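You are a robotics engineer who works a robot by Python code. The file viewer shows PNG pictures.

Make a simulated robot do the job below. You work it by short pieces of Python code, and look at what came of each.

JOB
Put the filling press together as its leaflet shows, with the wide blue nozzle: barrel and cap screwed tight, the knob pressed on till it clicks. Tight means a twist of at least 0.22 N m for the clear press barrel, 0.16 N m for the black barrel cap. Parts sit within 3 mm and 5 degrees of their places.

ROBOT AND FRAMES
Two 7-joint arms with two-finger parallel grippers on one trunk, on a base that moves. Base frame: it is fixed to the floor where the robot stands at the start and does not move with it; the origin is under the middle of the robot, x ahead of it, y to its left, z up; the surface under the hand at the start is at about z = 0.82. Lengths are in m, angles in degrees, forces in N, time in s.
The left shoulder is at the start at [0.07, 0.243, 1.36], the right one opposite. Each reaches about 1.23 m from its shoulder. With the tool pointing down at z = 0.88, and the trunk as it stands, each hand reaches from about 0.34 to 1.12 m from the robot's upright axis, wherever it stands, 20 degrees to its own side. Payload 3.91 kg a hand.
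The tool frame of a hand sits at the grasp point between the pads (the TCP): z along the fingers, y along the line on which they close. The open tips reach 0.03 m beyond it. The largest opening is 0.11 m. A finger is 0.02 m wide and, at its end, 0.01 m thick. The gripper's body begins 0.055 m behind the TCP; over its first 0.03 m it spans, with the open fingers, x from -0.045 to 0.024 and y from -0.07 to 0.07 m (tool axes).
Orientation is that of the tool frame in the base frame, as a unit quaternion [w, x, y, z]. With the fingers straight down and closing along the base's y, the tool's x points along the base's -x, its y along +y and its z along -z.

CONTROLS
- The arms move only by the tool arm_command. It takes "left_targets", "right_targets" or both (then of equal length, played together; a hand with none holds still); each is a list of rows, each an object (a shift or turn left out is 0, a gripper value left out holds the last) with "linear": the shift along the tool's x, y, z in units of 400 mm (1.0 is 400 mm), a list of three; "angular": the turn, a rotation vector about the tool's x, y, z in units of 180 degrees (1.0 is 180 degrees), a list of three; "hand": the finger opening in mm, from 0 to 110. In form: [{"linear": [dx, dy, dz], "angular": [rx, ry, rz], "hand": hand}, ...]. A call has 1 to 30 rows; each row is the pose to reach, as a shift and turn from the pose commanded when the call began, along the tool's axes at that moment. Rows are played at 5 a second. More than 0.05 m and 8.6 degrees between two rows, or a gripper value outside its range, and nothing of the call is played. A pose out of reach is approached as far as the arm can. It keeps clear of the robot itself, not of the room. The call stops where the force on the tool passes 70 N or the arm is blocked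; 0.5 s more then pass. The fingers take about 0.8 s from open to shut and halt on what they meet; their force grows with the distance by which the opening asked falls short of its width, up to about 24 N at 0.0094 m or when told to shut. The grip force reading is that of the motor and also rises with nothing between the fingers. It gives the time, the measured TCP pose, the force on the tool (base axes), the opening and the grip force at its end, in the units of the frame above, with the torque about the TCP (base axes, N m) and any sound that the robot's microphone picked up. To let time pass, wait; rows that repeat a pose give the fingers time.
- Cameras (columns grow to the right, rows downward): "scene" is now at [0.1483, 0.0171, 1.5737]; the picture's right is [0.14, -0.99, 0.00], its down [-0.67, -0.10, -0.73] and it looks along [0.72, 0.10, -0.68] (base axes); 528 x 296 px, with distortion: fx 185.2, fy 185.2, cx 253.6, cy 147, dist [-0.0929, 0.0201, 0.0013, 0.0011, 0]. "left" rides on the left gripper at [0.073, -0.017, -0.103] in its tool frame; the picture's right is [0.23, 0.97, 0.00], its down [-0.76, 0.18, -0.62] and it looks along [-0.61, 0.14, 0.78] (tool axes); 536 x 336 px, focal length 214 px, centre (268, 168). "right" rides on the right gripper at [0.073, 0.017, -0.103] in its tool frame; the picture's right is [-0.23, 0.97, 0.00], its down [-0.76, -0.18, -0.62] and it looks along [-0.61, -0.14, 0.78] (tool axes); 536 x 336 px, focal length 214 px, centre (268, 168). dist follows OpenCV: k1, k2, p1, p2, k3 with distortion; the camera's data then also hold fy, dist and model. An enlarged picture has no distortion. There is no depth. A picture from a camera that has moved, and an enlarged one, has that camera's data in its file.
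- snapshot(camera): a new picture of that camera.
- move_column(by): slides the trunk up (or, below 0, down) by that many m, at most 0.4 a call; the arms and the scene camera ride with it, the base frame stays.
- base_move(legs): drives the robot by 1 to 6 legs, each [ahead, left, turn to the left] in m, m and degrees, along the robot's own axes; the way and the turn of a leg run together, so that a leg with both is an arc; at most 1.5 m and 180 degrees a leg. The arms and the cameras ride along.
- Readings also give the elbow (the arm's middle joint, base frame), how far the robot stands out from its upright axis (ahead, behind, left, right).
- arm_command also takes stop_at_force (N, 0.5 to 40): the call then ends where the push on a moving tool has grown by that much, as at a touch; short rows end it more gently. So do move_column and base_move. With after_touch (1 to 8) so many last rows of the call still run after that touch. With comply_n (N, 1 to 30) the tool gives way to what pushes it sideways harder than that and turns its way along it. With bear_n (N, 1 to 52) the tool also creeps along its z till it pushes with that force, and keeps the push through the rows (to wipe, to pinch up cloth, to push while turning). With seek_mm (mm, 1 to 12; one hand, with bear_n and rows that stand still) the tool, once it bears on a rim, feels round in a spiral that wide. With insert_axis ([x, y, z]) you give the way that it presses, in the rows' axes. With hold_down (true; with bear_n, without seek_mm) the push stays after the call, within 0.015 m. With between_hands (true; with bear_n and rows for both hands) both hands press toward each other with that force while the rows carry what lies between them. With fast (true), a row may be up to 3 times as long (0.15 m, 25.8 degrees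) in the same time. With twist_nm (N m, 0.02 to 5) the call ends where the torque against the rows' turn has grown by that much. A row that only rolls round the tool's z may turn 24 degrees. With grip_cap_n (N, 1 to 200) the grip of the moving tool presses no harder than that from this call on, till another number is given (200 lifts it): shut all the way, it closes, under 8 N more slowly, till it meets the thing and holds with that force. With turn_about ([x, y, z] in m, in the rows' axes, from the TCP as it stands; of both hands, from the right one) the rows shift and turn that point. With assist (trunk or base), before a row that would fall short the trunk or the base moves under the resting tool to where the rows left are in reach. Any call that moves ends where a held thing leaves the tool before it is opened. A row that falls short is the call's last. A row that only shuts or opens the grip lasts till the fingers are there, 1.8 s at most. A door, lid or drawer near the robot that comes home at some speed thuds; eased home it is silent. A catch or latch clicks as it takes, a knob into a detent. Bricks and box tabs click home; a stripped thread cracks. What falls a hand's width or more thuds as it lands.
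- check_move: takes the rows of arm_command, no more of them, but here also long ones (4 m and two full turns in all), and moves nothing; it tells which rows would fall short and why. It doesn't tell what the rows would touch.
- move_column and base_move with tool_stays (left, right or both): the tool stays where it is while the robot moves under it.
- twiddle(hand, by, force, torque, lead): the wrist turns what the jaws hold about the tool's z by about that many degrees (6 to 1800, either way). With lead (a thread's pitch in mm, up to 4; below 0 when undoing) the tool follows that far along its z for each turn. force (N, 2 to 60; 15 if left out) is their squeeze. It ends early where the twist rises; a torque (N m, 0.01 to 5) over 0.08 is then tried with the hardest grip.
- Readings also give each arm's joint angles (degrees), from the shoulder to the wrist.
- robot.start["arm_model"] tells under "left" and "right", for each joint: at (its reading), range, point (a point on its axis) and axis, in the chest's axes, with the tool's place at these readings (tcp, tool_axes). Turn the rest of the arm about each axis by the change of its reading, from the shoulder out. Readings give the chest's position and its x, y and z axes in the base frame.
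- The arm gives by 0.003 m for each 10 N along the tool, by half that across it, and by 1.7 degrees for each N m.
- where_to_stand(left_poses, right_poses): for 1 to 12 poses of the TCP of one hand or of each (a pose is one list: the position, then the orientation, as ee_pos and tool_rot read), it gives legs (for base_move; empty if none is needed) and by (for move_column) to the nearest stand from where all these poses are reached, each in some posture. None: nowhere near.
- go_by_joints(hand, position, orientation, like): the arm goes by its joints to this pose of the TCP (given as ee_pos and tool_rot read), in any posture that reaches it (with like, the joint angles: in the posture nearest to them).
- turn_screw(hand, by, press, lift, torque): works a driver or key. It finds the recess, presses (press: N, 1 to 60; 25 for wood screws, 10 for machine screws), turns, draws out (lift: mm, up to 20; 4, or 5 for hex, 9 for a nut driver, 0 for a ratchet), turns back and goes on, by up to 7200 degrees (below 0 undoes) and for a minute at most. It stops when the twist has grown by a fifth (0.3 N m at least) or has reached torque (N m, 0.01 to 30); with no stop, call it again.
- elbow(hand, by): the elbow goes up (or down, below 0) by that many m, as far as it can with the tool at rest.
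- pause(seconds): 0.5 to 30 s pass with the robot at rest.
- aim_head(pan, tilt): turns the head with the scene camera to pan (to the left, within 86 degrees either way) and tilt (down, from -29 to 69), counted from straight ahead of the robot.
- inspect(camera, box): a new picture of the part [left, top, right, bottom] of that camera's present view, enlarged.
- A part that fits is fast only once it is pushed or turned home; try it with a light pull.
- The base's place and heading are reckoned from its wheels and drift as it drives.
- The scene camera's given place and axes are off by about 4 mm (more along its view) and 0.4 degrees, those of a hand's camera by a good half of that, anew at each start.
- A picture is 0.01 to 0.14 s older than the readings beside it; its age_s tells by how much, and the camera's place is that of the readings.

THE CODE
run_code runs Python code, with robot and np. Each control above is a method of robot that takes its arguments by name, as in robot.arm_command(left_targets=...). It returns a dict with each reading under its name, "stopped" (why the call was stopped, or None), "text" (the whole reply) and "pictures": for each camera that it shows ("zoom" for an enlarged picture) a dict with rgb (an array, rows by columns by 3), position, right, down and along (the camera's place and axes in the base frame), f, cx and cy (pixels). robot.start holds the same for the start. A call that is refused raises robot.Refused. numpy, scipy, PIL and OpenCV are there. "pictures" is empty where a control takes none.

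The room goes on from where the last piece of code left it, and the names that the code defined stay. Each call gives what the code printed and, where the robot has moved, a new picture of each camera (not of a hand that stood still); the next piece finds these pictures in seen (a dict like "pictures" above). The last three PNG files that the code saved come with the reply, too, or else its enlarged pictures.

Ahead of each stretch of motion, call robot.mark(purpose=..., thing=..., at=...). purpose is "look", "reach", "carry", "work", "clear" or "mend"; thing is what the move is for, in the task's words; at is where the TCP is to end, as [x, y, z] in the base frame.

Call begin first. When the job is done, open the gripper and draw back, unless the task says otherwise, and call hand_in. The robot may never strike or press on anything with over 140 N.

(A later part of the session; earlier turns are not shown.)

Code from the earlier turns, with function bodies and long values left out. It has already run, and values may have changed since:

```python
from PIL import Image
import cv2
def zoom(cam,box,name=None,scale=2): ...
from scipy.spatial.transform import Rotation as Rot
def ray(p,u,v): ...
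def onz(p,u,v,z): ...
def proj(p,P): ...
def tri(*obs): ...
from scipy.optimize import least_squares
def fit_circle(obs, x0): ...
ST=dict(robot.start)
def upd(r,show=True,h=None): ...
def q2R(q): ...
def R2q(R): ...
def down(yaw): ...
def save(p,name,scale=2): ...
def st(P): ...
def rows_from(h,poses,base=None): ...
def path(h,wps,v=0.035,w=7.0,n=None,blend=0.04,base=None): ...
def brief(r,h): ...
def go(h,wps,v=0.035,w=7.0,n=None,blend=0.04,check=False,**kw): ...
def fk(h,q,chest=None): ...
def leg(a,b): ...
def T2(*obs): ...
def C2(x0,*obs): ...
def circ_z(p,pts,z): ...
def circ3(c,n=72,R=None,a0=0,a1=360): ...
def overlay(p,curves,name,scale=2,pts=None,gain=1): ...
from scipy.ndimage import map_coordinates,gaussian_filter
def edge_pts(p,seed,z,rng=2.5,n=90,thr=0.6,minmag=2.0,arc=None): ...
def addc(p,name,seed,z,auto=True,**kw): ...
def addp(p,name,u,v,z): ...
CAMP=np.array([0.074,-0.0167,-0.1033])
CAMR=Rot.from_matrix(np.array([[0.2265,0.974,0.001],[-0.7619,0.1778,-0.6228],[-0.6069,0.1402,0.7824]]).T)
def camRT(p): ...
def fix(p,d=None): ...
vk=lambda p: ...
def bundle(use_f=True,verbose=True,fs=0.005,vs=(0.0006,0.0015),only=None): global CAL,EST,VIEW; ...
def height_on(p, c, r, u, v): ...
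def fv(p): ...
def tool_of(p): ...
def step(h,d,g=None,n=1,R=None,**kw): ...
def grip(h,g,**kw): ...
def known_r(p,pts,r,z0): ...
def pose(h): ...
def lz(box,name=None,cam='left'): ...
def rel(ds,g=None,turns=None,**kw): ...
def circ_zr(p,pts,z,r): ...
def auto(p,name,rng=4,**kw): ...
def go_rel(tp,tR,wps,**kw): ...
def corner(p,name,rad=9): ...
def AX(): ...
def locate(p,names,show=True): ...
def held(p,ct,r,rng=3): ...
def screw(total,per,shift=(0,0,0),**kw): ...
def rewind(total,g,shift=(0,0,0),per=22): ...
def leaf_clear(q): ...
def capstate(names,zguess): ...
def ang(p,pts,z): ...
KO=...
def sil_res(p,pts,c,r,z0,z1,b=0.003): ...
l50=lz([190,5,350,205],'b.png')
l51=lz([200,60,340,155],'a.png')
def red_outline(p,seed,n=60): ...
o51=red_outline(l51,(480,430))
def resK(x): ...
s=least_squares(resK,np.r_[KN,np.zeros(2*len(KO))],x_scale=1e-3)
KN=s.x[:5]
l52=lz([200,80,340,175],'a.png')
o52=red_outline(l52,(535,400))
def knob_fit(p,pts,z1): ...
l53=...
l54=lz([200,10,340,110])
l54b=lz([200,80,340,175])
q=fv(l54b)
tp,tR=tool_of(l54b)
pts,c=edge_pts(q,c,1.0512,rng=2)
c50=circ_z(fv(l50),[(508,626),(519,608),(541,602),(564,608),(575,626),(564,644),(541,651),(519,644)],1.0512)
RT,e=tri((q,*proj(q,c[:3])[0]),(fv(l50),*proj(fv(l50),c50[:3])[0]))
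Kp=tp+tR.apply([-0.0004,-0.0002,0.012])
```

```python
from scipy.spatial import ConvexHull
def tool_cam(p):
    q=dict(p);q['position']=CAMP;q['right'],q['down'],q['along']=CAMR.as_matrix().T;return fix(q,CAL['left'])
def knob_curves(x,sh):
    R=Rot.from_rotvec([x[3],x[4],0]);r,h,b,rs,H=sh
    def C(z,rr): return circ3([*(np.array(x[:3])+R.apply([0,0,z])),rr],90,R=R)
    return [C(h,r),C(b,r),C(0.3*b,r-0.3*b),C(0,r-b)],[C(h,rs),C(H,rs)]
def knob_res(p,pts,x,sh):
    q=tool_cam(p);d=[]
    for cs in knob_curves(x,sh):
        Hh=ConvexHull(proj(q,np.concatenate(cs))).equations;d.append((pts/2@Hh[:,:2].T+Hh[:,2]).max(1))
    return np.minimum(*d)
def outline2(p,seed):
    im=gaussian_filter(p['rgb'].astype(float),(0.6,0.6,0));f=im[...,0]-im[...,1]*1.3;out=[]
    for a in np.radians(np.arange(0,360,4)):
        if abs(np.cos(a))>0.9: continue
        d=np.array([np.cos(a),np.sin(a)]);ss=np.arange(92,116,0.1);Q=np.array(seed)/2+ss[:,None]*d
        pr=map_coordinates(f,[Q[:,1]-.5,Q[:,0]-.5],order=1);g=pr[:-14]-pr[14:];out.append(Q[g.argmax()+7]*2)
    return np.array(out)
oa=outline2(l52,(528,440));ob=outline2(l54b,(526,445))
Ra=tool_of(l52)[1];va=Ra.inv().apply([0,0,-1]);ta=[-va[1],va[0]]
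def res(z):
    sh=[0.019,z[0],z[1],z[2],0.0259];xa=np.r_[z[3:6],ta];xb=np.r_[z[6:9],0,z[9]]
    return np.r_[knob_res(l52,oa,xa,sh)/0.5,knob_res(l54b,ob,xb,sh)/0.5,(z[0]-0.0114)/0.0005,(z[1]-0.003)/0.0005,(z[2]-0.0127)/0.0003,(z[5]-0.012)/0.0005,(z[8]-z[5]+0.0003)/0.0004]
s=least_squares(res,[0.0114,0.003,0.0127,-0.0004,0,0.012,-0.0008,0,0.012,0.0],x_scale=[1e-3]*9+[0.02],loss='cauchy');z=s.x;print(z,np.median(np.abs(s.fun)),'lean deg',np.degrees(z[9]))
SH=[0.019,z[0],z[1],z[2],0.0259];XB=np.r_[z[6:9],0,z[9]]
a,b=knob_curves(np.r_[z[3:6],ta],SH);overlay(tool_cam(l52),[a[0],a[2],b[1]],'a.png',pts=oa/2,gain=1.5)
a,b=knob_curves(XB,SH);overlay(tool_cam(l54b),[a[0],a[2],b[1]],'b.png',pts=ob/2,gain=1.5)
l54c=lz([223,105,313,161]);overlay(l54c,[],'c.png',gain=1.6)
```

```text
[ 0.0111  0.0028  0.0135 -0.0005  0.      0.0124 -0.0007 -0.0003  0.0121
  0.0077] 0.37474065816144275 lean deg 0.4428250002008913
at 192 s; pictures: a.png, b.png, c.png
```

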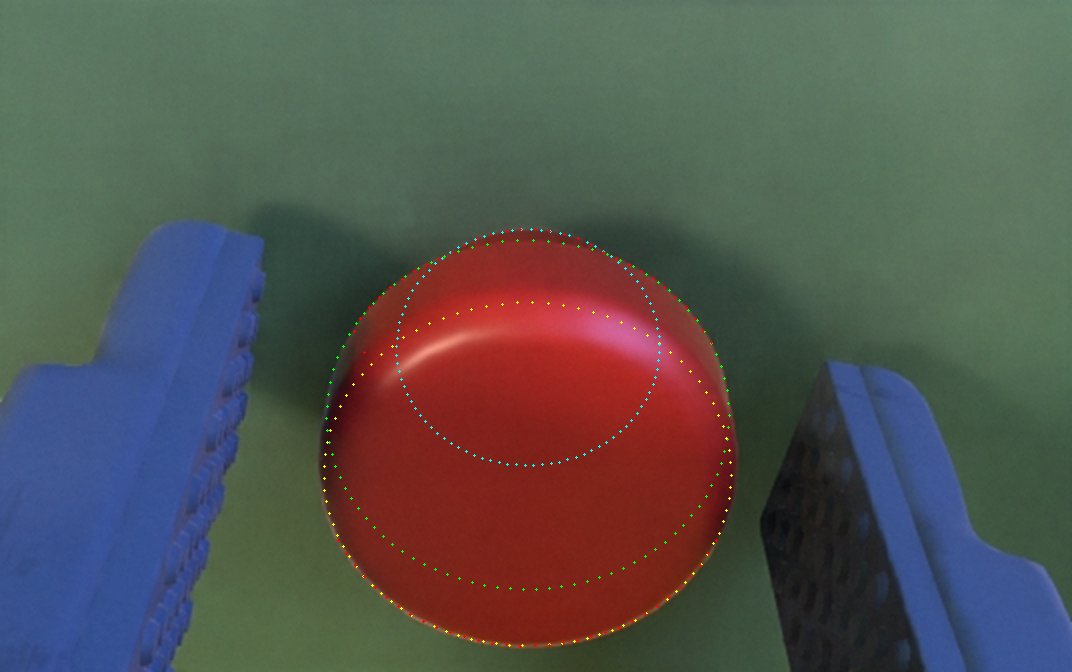

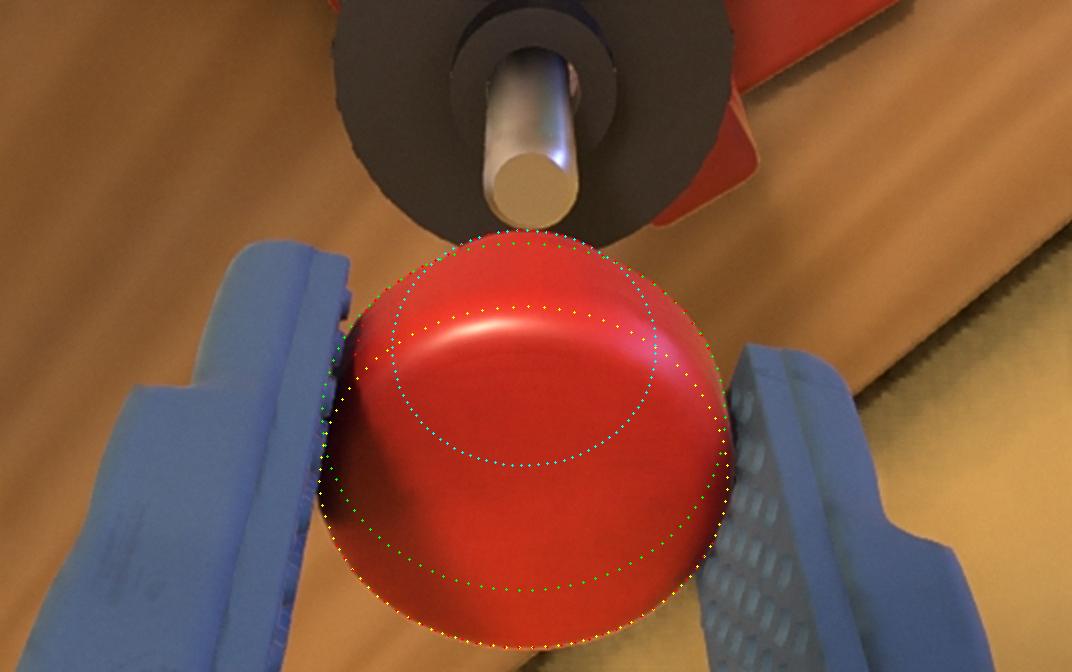

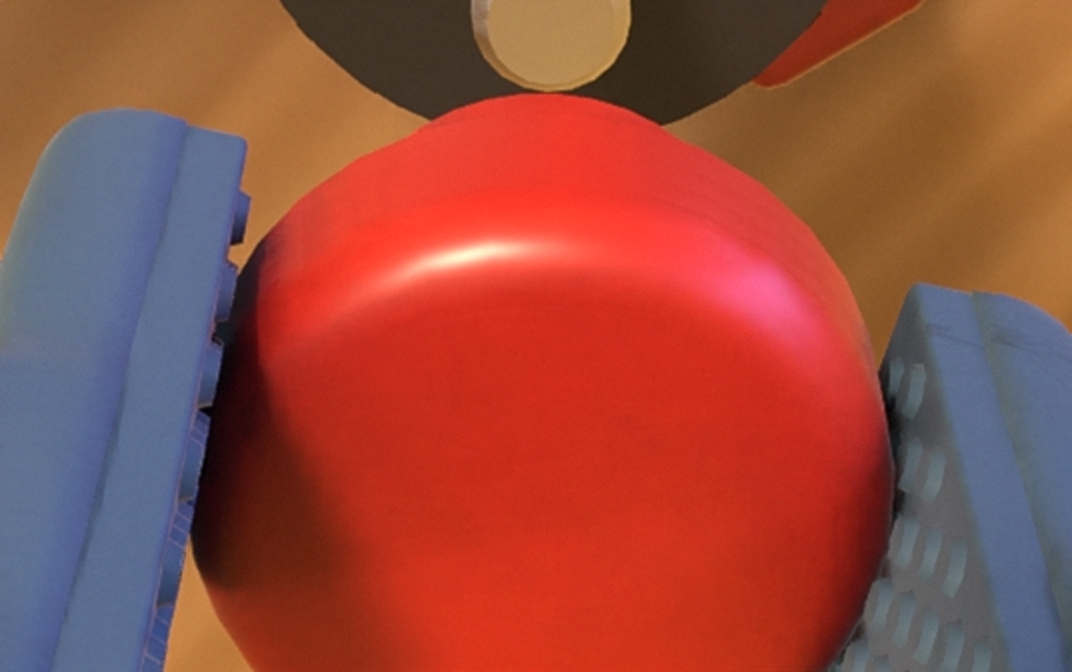

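```python
kb=np.array([-0.0005,-0.0003,0.038])
d=RT+[0,0,0.004]-(tp+tR.apply(kb));print(d)
r=rel([[d[0]*min(1,2*s),d[1]*min(1,2*s),d[2]*s] for s in(0.15,0.42,0.72,0.92,1.0)])
l55=lz([190,10,350,140]);U=locate(l55,['sq0','sq1','sq2']);q=fv(l55);tp,tR=tool_of(l55)
d=RT-(tp+tR.apply(kb));print(tp,tR.apply([0,0,1]),'offset',d)
for p in(l54b,l55):
    pts,c=edge_pts(fv(p),np.r_[AX(),1.011,0.0293],1.011,rng=3);print('cap',c,len(pts))
overlay(q,[circ3([*AX(),1.011,0.0293]),circ3([*AX(),1.019,0.012])],'a.png',gain=1.6);s55=lz([235,90,323,140],'c.png',cam='scene')
```

```text
[ 0.     -0.0016 -0.0416]
left t 192.9 pos [0.9182 0.     1.0957] yaw -140.3 z-axis [ 0.0018 -0.0006 -1.    ] F [-0.2, -0.2, -0.6] T [-0.06, -0.01, 0.05] w 0.0363 gf 24.0 
  q [58.5, 0.1, -56.4, 63.1, 46.2, -100.2, 9.8] elb [1.3467, 0.2802, 1.2295] stopped: None
  > left joints allow a turn about the tool's z of: [190.0, -180.0]
  > stops so far: 1
  pic pose [0.9182 0.     1.0957] [ 0.0018 -0.0006 -1.    ]
view [ 0.0006 -0.0004 -0.0002  0.0006  0.0007  0.0002] res [ 0.1  0.   0.1  0.   0.1 -0.3]
[0.919  0.0001 1.0955] [ 0.0027 -0.0006 -1.    ] offset [ 0.001  -0.001  -0.0049]
cap [ 0.9202 -0.0009  1.011   0.0294] 36
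cap [ 0.9197 -0.0005  1.011   0.0294] 46
at 193 s; pictures: scene, left, a.png, c.png
```

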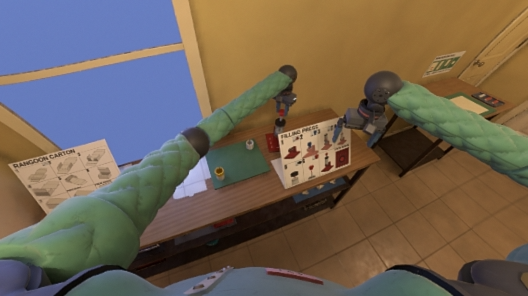

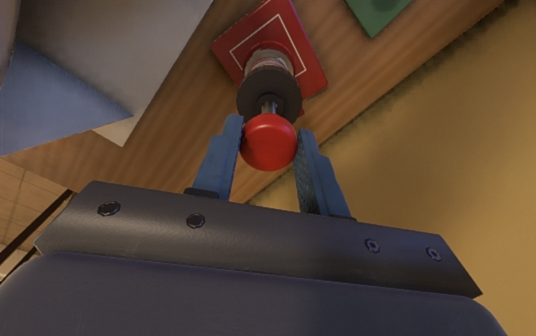

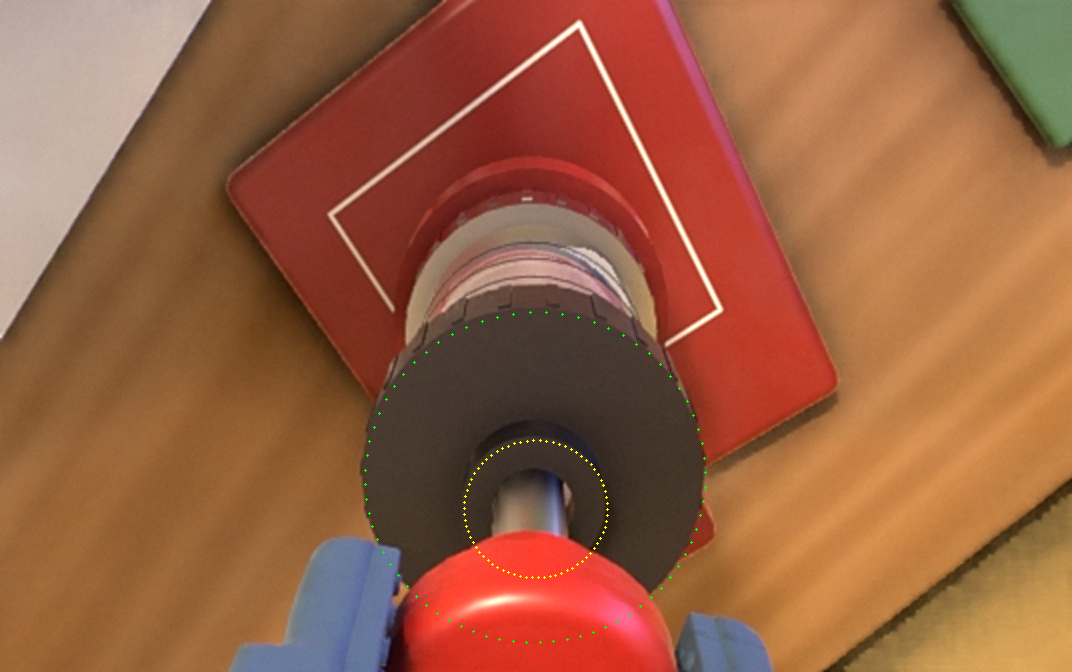

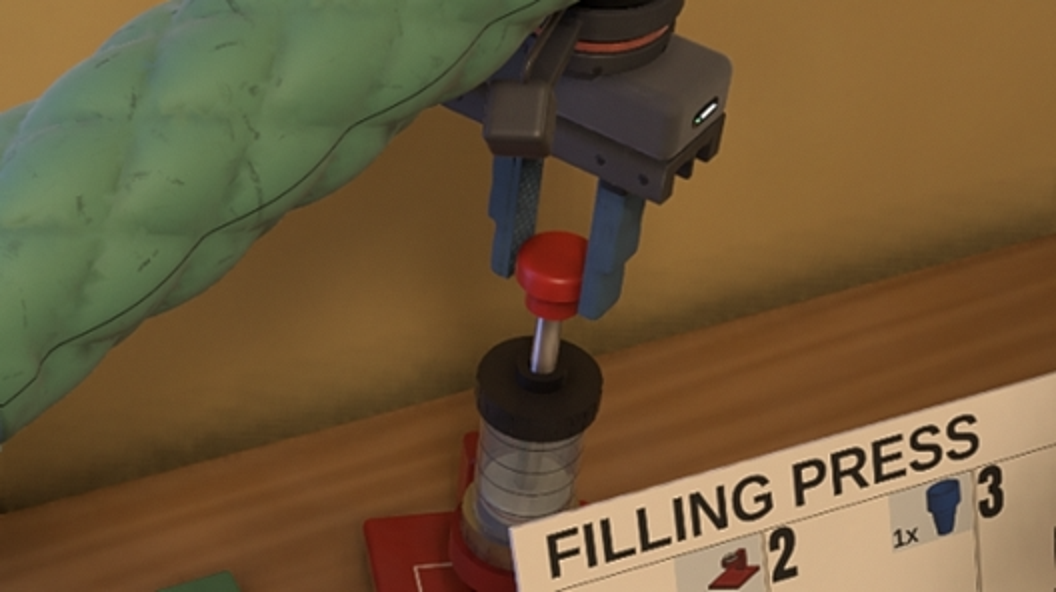

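```python
dx,dy=0.0008,-0.0007
r=rel([[dx,dy,-z] for z in [0.001,0.003]+list(np.arange(0.006,0.031,0.003))],stop_at_force=8)
l56=lz([190,10,350,140]);U=locate(l56,['sq0','sq1','sq2']);tp,tR=tool_of(l56)
l56b=lz([200,80,340,175],'a.png')
def knob_state(p):
    o=outline2(p,(526,445));tp,tR=tool_of(p)
    s=least_squares(lambda z:np.r_[knob_res(p,o,np.r_[z[:3],0,z[3]],SH)/0.5,(z[2]-0.0121)/0.002],[-0.0007,-0.0003,0.0121,0.007],x_scale=[1e-3]*3+[0.02],loss='cauchy')
    print('knob in tool',s.x[:3],'lean',np.degrees(s.x[3]),'res',np.median(np.abs(s.fun)),'top',tp+tR.apply(s.x[:3]),'rod inside by',RT[2]-(tp[2]-s.x[2]-0.0259))
knob_state(l56b);s56=lz([235,90,323,140],'c.png',cam='scene')
```

```text
left t 195.2 pos [0.9187 0.0001 1.0802] yaw -140.3 z-axis [ 0.0026  0.0057 -1.    ] F [-0.1, 1.5, 1.4] T [0.09, 0.01, 0.02] w 0.0363 gf 24.1 
  q [58.0, -0.1, -56.6, 62.0, 45.8, -99.2, 9.2] elb [1.3419, 0.284, 1.2269] stopped: stopped in row 9 (left hand): the force on the tool changed by as much as was asked; the commanded pose now lies on the row's line, as far along as the tool got
  > left joints allow a turn about the tool's z of: [190.0, -180.0]
  > heard: snap
  > stops so far: 1
  > stopped in row 9 (left hand): the force on the tool changed by as much as was asked; the commanded pose now lies on the row's line, as far along as the tool got
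  pic pose [0.9187 0.0001 1.0802] [ 0.0026  0.0057 -1.    ]
view [ 0.0014  0.0004  0.0003 -0.0006  0.0015  0.0007] res [ 0.3  0.2  0.3  0.2  0.1 -0.2]
knob in tool [-0.0005 -0.0003  0.0121] lean -0.25882418071961294 res 0.3508487185152944 top [ 0.9191 -0.0014  1.0682] rod inside by 0.010247792007480827
at 195 s; pictures: scene, left, a.png, c.png
```

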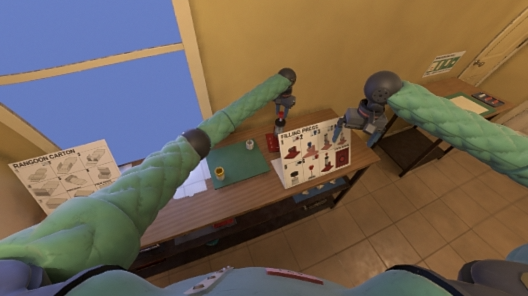

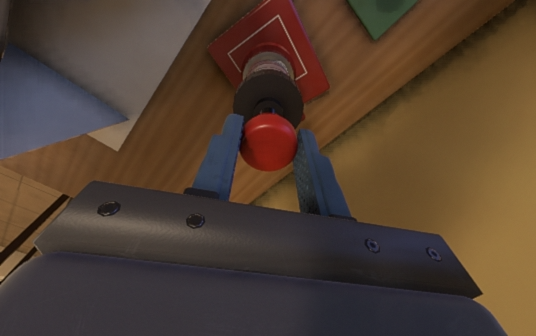

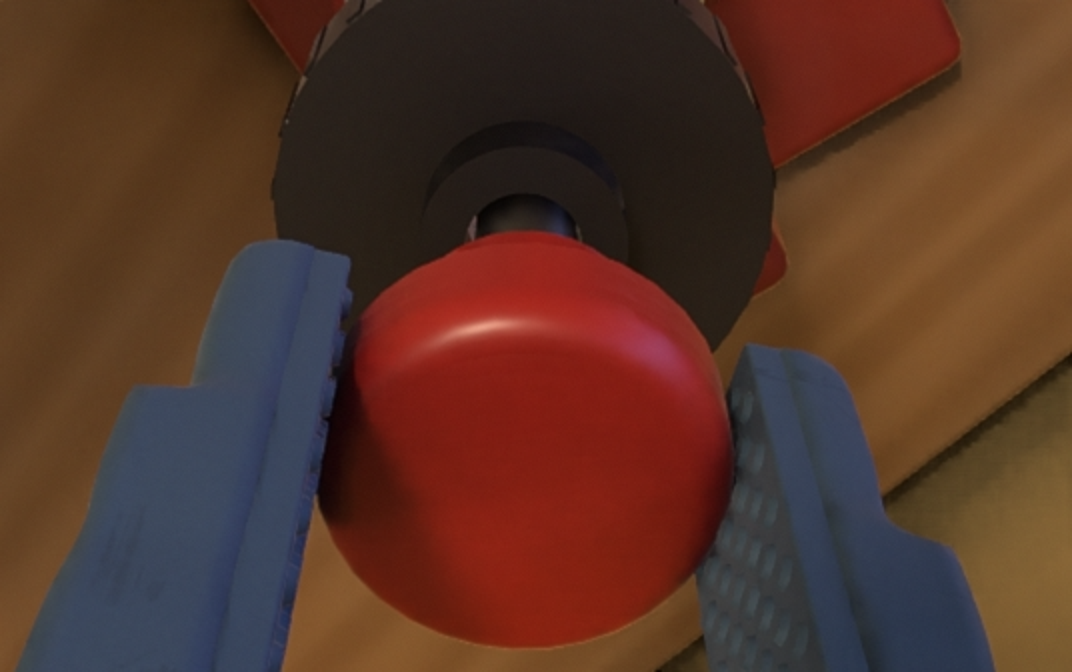

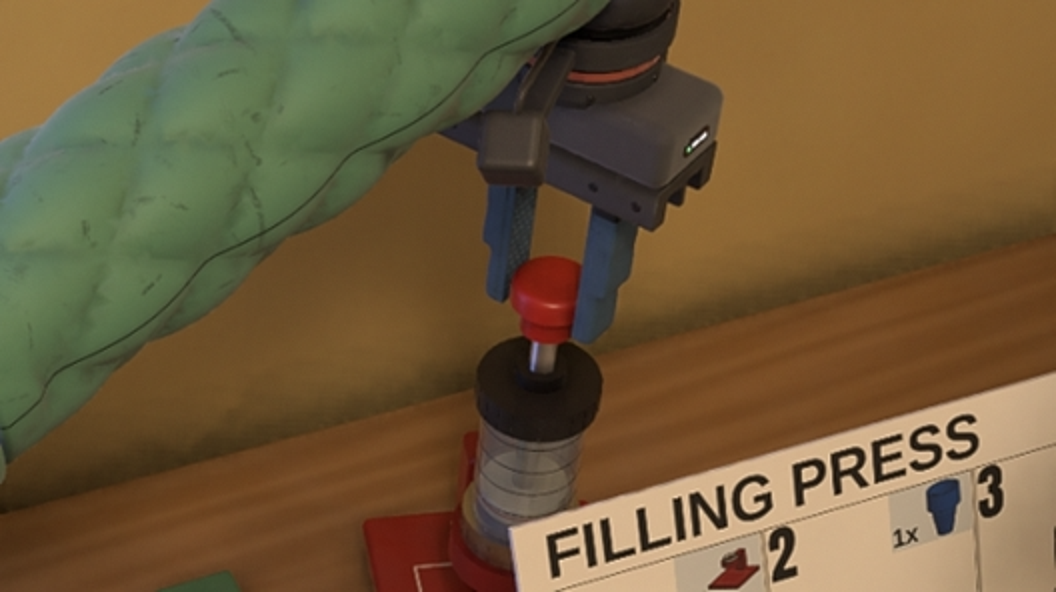

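```python
robot.mark(purpose='work',thing='knob',at=[0.9187,0.0001,1.088])
la=lz([223,35,313,91]);sa=lz([235,105,323,155],cam='scene')
r=rel([[0,0,0.002],[0,0,0.005],[0,0,0.008]],stop_at_force=4)
lb=lz([223,35,313,91]);sb=lz([235,105,323,155],cam='scene')
def side(ps,box,name,scale=4,gain=1.4):
    ims=[np.clip(p['rgb'][box[1]:box[3],box[0]:box[2]].astype(float)*gain,0,255).astype(np.uint8) for p in ps]
    Image.fromarray(cv2.resize(np.concatenate(ims,1),None,fx=scale,fy=scale,interpolation=cv2.INTER_CUBIC)).save(name)
side([sa,sb],(210,20,330,220),'a.png');side([la,lb],(130,40,410,260),'b.png',scale=2)
```

```text
left t 196.1 pos [0.9199 0.0001 1.0884] yaw -140.3 z-axis [ 0.0011 -0.0006 -1.    ] F [-0.2, 0.3, -0.9] T [0.0, 0.01, 0.0] w 0.0363 gf 23.8 
  q [58.1, 0.0, -56.4, 62.9, 45.7, -99.7, 9.6] elb [1.3434, 0.2803, 1.2232] stopped: None
  > left joints allow a turn about the tool's z of: [190.0, -180.0]
  > stops so far: 1
  pic pose [0.9199 0.0001 1.0884] [ 0.0011 -0.0006 -1.    ]
at 196 s; pictures: scene, left, a.png, b.png
```

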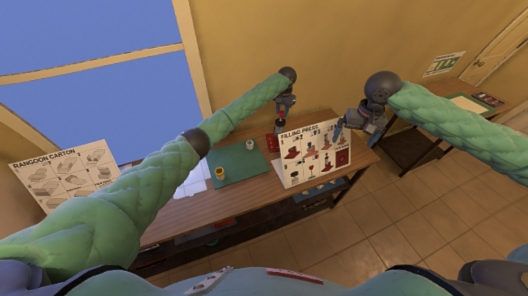

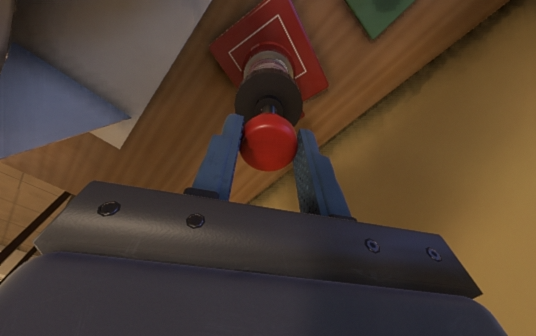

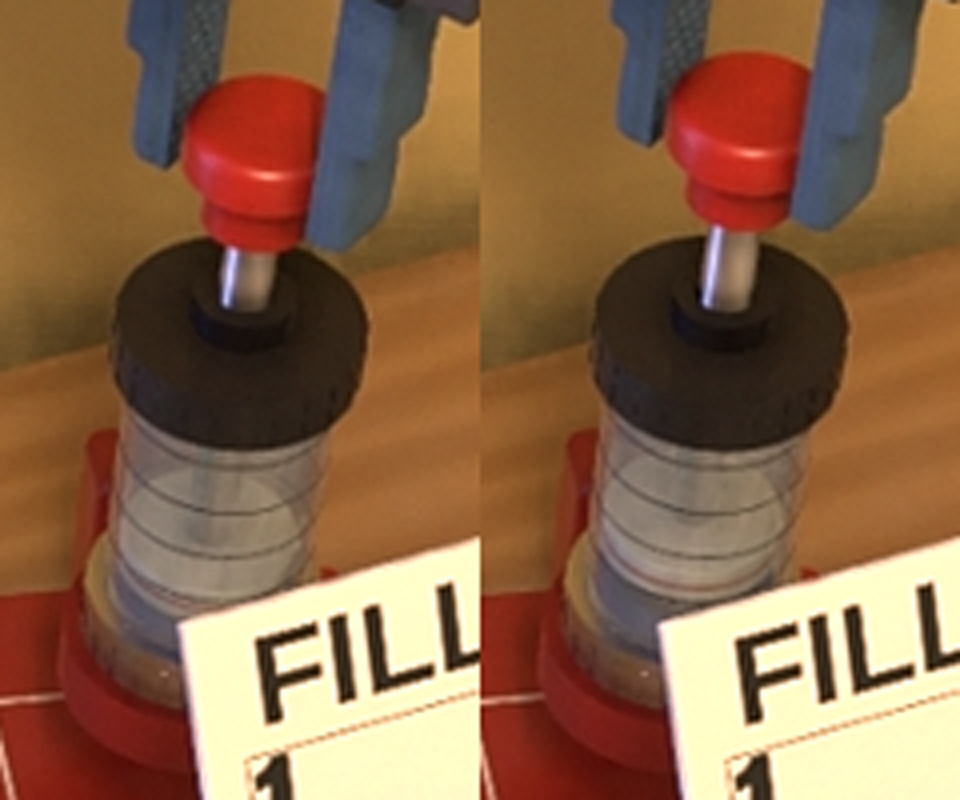

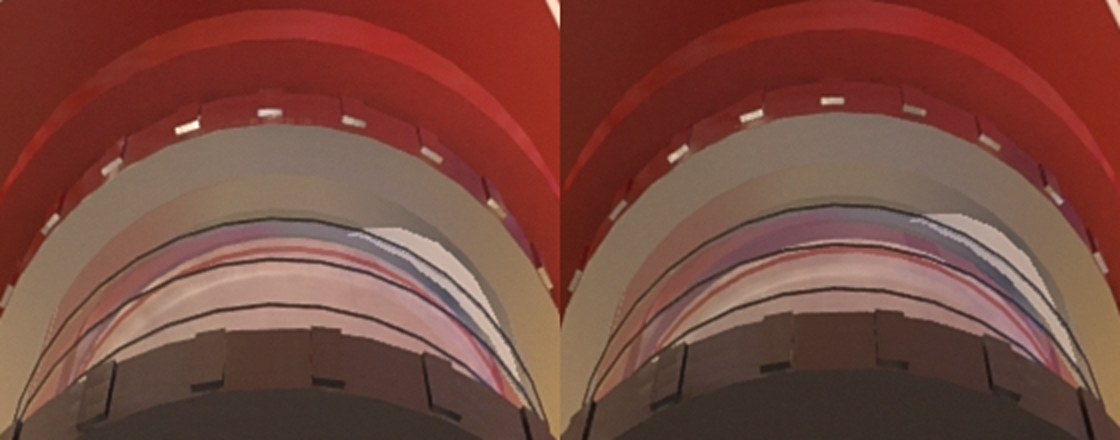

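```python
robot.mark(purpose='work',thing='knob',at=[0.9187,0.0001,1.080])
r=rel([[0,0,-z] for z in(0.003,0.006,0.008,0.010,0.012,0.014,0.016,0.018)],stop_at_force=14)
l57=lz([190,10,350,140]);U=locate(l57,['sq0','sq1','sq2'])
l57b=lz([200,80,340,175]);knob_state(l57b)
sc=lz([235,105,323,155],cam='scene');side([sa,sc],(210,20,330,220),'a.png')
lf2=lz([245,92,290,148],'b.png',cam='right')
```

```text
left t 198.2 pos [ 0.9194 -0.0017  1.0798] yaw -140.2 z-axis [ 0.0023  0.0035 -1.    ] F [0.9, 0.8, 3.1] T [0.03, -0.02, -0.02] w 0.0363 gf 24.7 
  q [57.9, -0.2, -56.4, 62.0, 45.5, -99.2, 9.1] elb [1.3402, 0.2852, 1.2253] stopped: stopped in row 8 (left hand): the force on the tool changed by as much as was asked; the commanded pose now lies on the row's line, as far along as the tool got
  > left joints allow a turn about the tool's z of: [190.0, -180.0]
  > stops so far: 1
  > stopped in row 8 (left hand): the force on the tool changed by as much as was asked; the commanded pose now lies on the row's line, as far along as the tool got
  pic pose [ 0.9194 -0.0017  1.0798] [ 0.0023  0.0035 -1.    ]
view [ 0.0001 -0.     -0.0002  0.0001  0.      0.0002] res [-0.2 -0.1  0.2 -0.   0.   0.1]
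knob in tool [-0.0005 -0.0003  0.012 ] lean 0.11979778838853317 res 0.35162271597886274 top [ 0.919  -0.0018  1.0679] rod inside by 0.010612566489910824
at 198 s; pictures: scene, left, a.png, b.png
```

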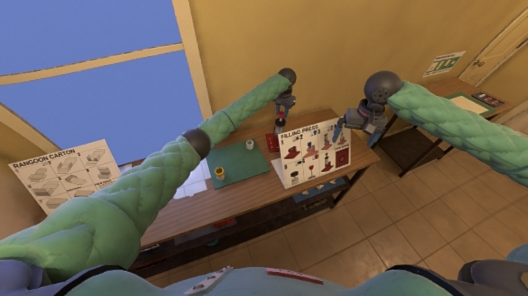

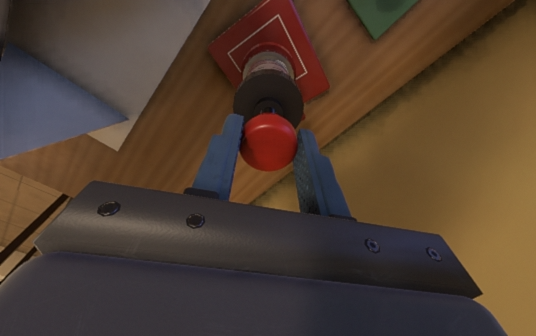

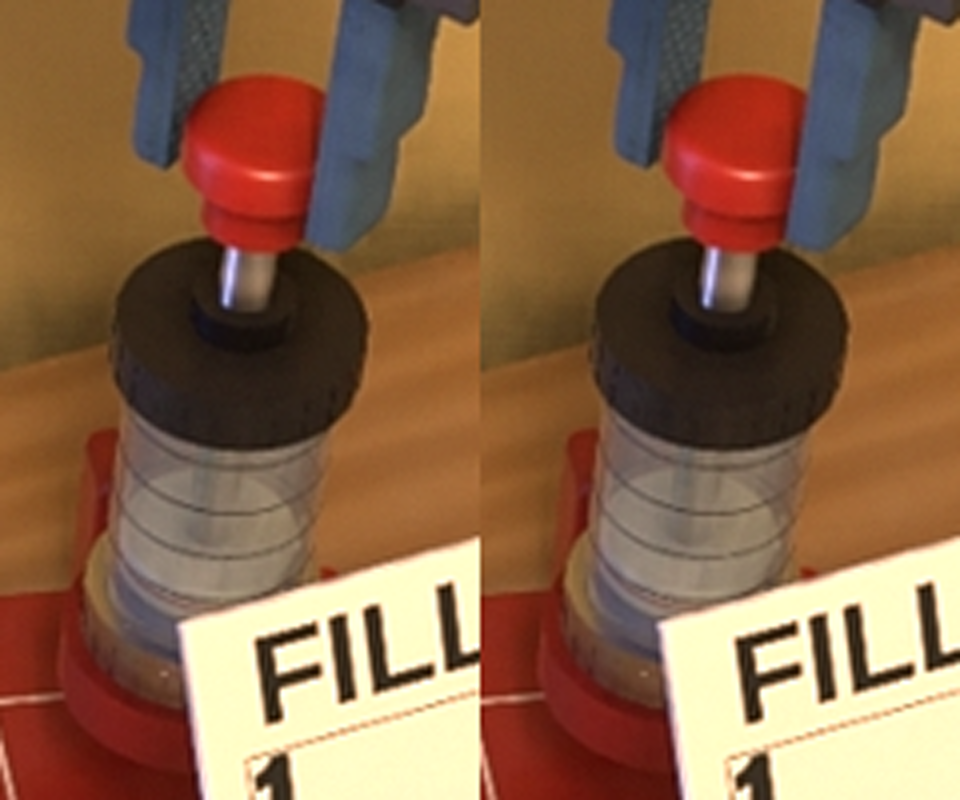

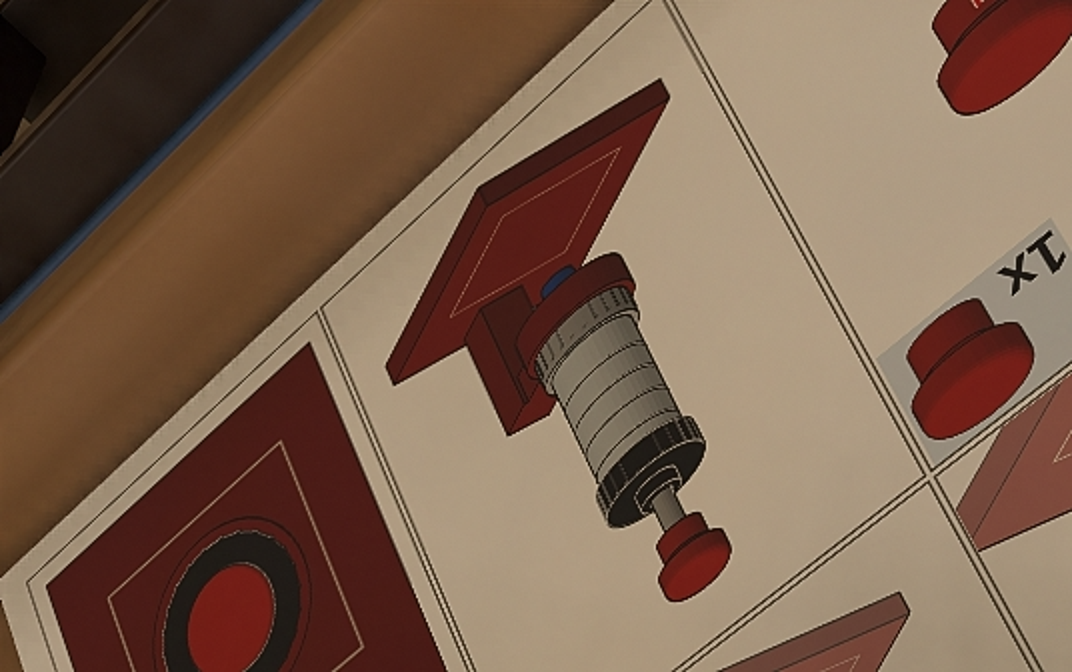

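```python
robot.mark(purpose='clear',thing='filling press',at=[1.16,0.06,1.20])
r=grip('left',62)
p,R=pose('left')
r=go('left',[([p[0],p[1],1.17],down(-140),80),([1.16,0.06,1.21],down(-140),110)],v=0.032,blend=0.04)
sf=lz([228,108,316,158],'a.png',cam='scene')
Lf=robot.snapshot(camera='left')['pictures']['left'];Lf['cam']='left';u=proj(fv(Lf),[[*AX(),0.83],[*AX(),1.07]]);print(u)
lf3=lz([max(0,int(u[:,0].min()-60)),max(0,int(u[:,1].min()-40)),int(u[:,0].max()+60),min(336,int(u[:,1].max()+20))],'b.png')
sg=lz([140,105,370,205],'c.png',cam='scene')
```

```text
left t 199.4 pos [ 0.9208 -0.0006  1.0798] yaw -140.2 z-axis [-0.0058 -0.0026 -1.    ] F [0.0, 0.1, -0.6] T [0.02, 0.0, -0.02] w 0.0621 gf 0.2 
  q [57.6, 0.1, -56.3, 62.8, 45.4, -98.9, 9.4] elb [1.344, 0.2817, 1.2215] stopped: None
  > left_mean force: [0.07, -0.3, 1.23]
  > right_mean force: [-0.06, 0.04, 0.4]
  > left joints allow a turn about the tool's z of: [190.0, -180.0]
  > stops so far: 1
left t 202.6 pos [1.1585 0.0597 1.2089] yaw -140.1 z-axis [ 0.0025 -0.001  -1.    ] F [0.7, -0.1, -0.4] T [0.01, -0.04, 0.04] w 0.1099 gf 0.1 
  q [66.4, 30.9, -67.4, 98.5, 70.7, -102.0, 22.5] elb [1.6194, 0.2511, 1.3151] stopped: None
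  > left joints allow a turn about the tool's z of: [190.0, -150.0]
  > stops so far: 1
[[206.5947 132.9463]
 [174.1062 204.7146]]
at 203 s; pictures: scene, left, a.png, b.png, c.png
```

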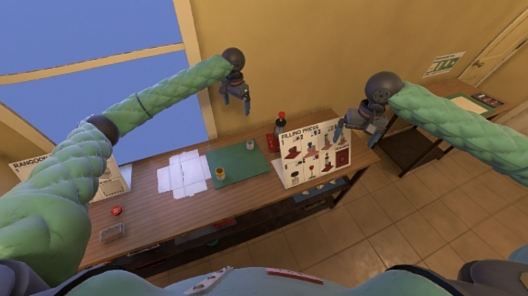

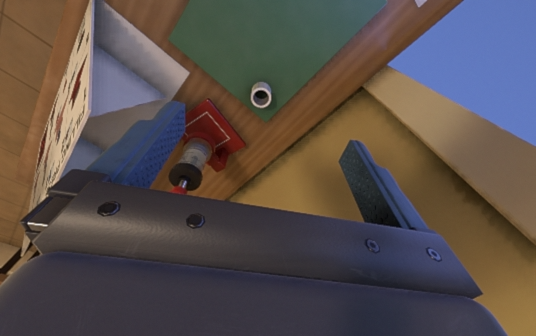

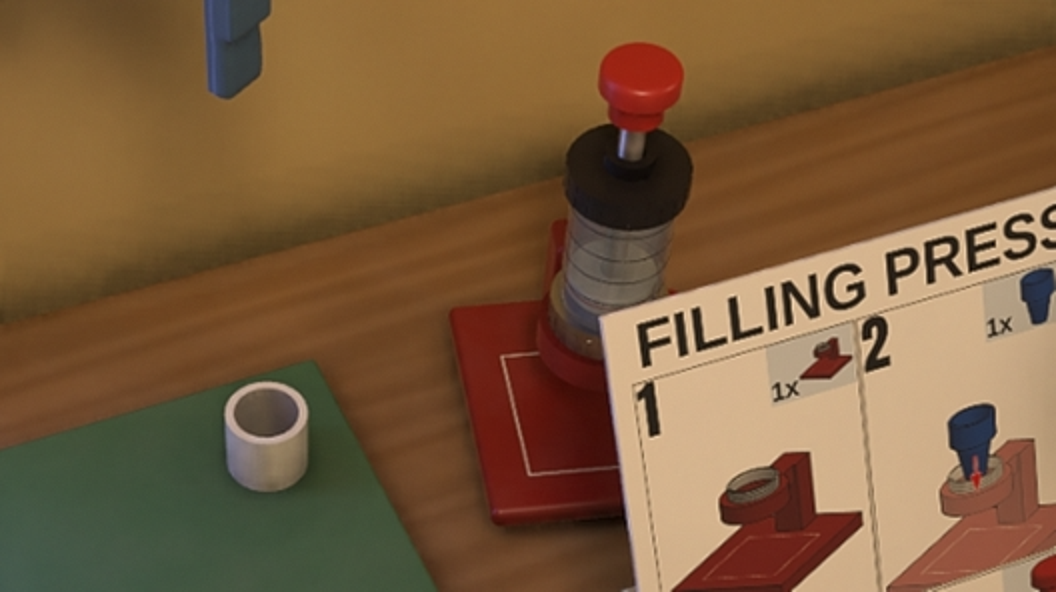

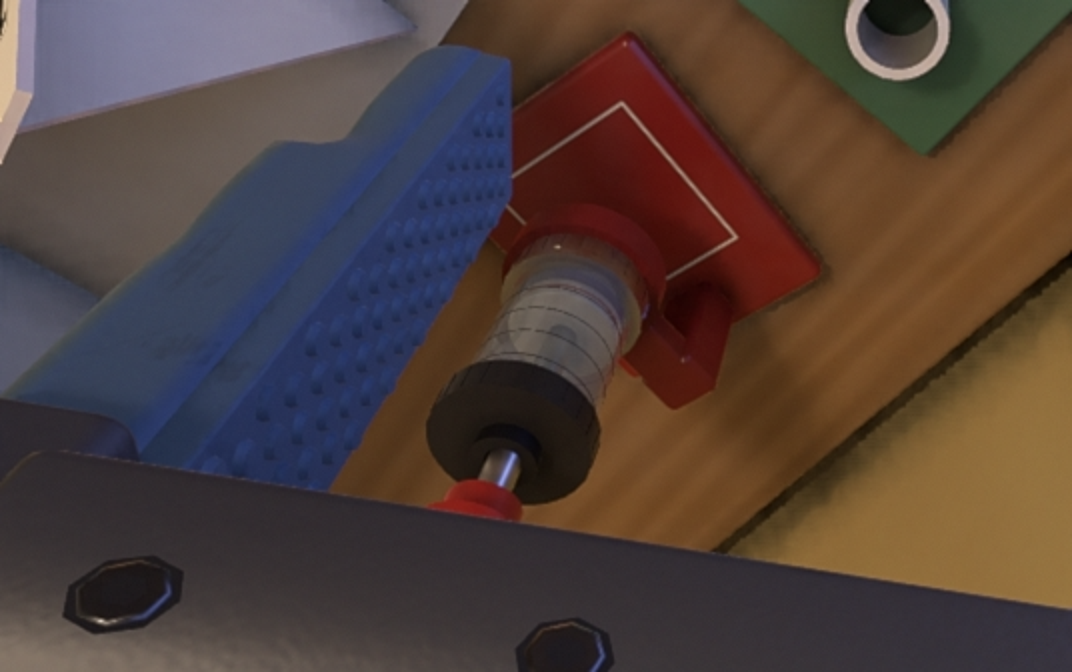

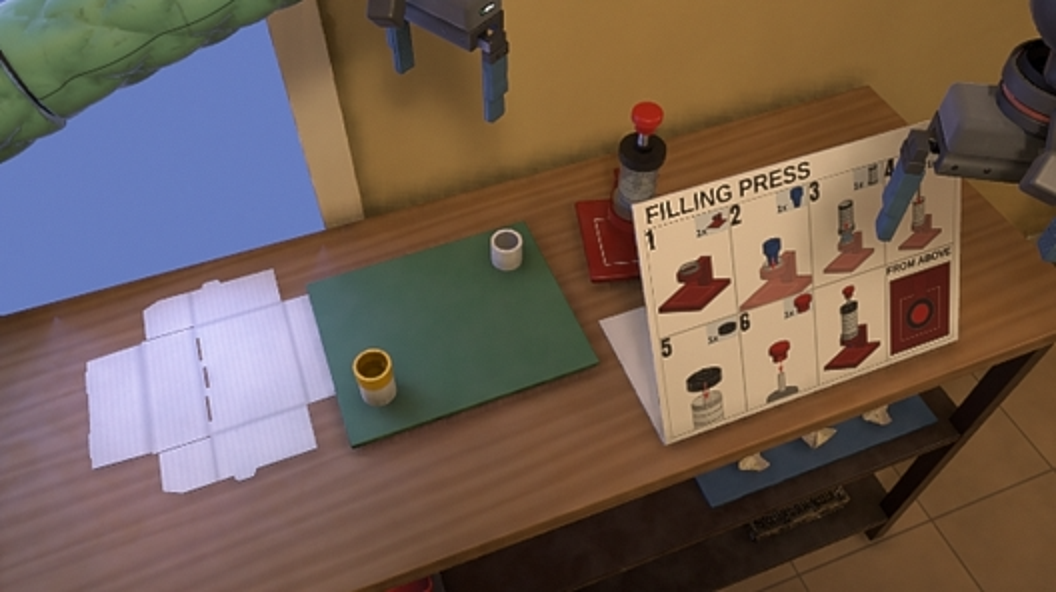

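Request:
hand_in()

```text
Handed in.
```

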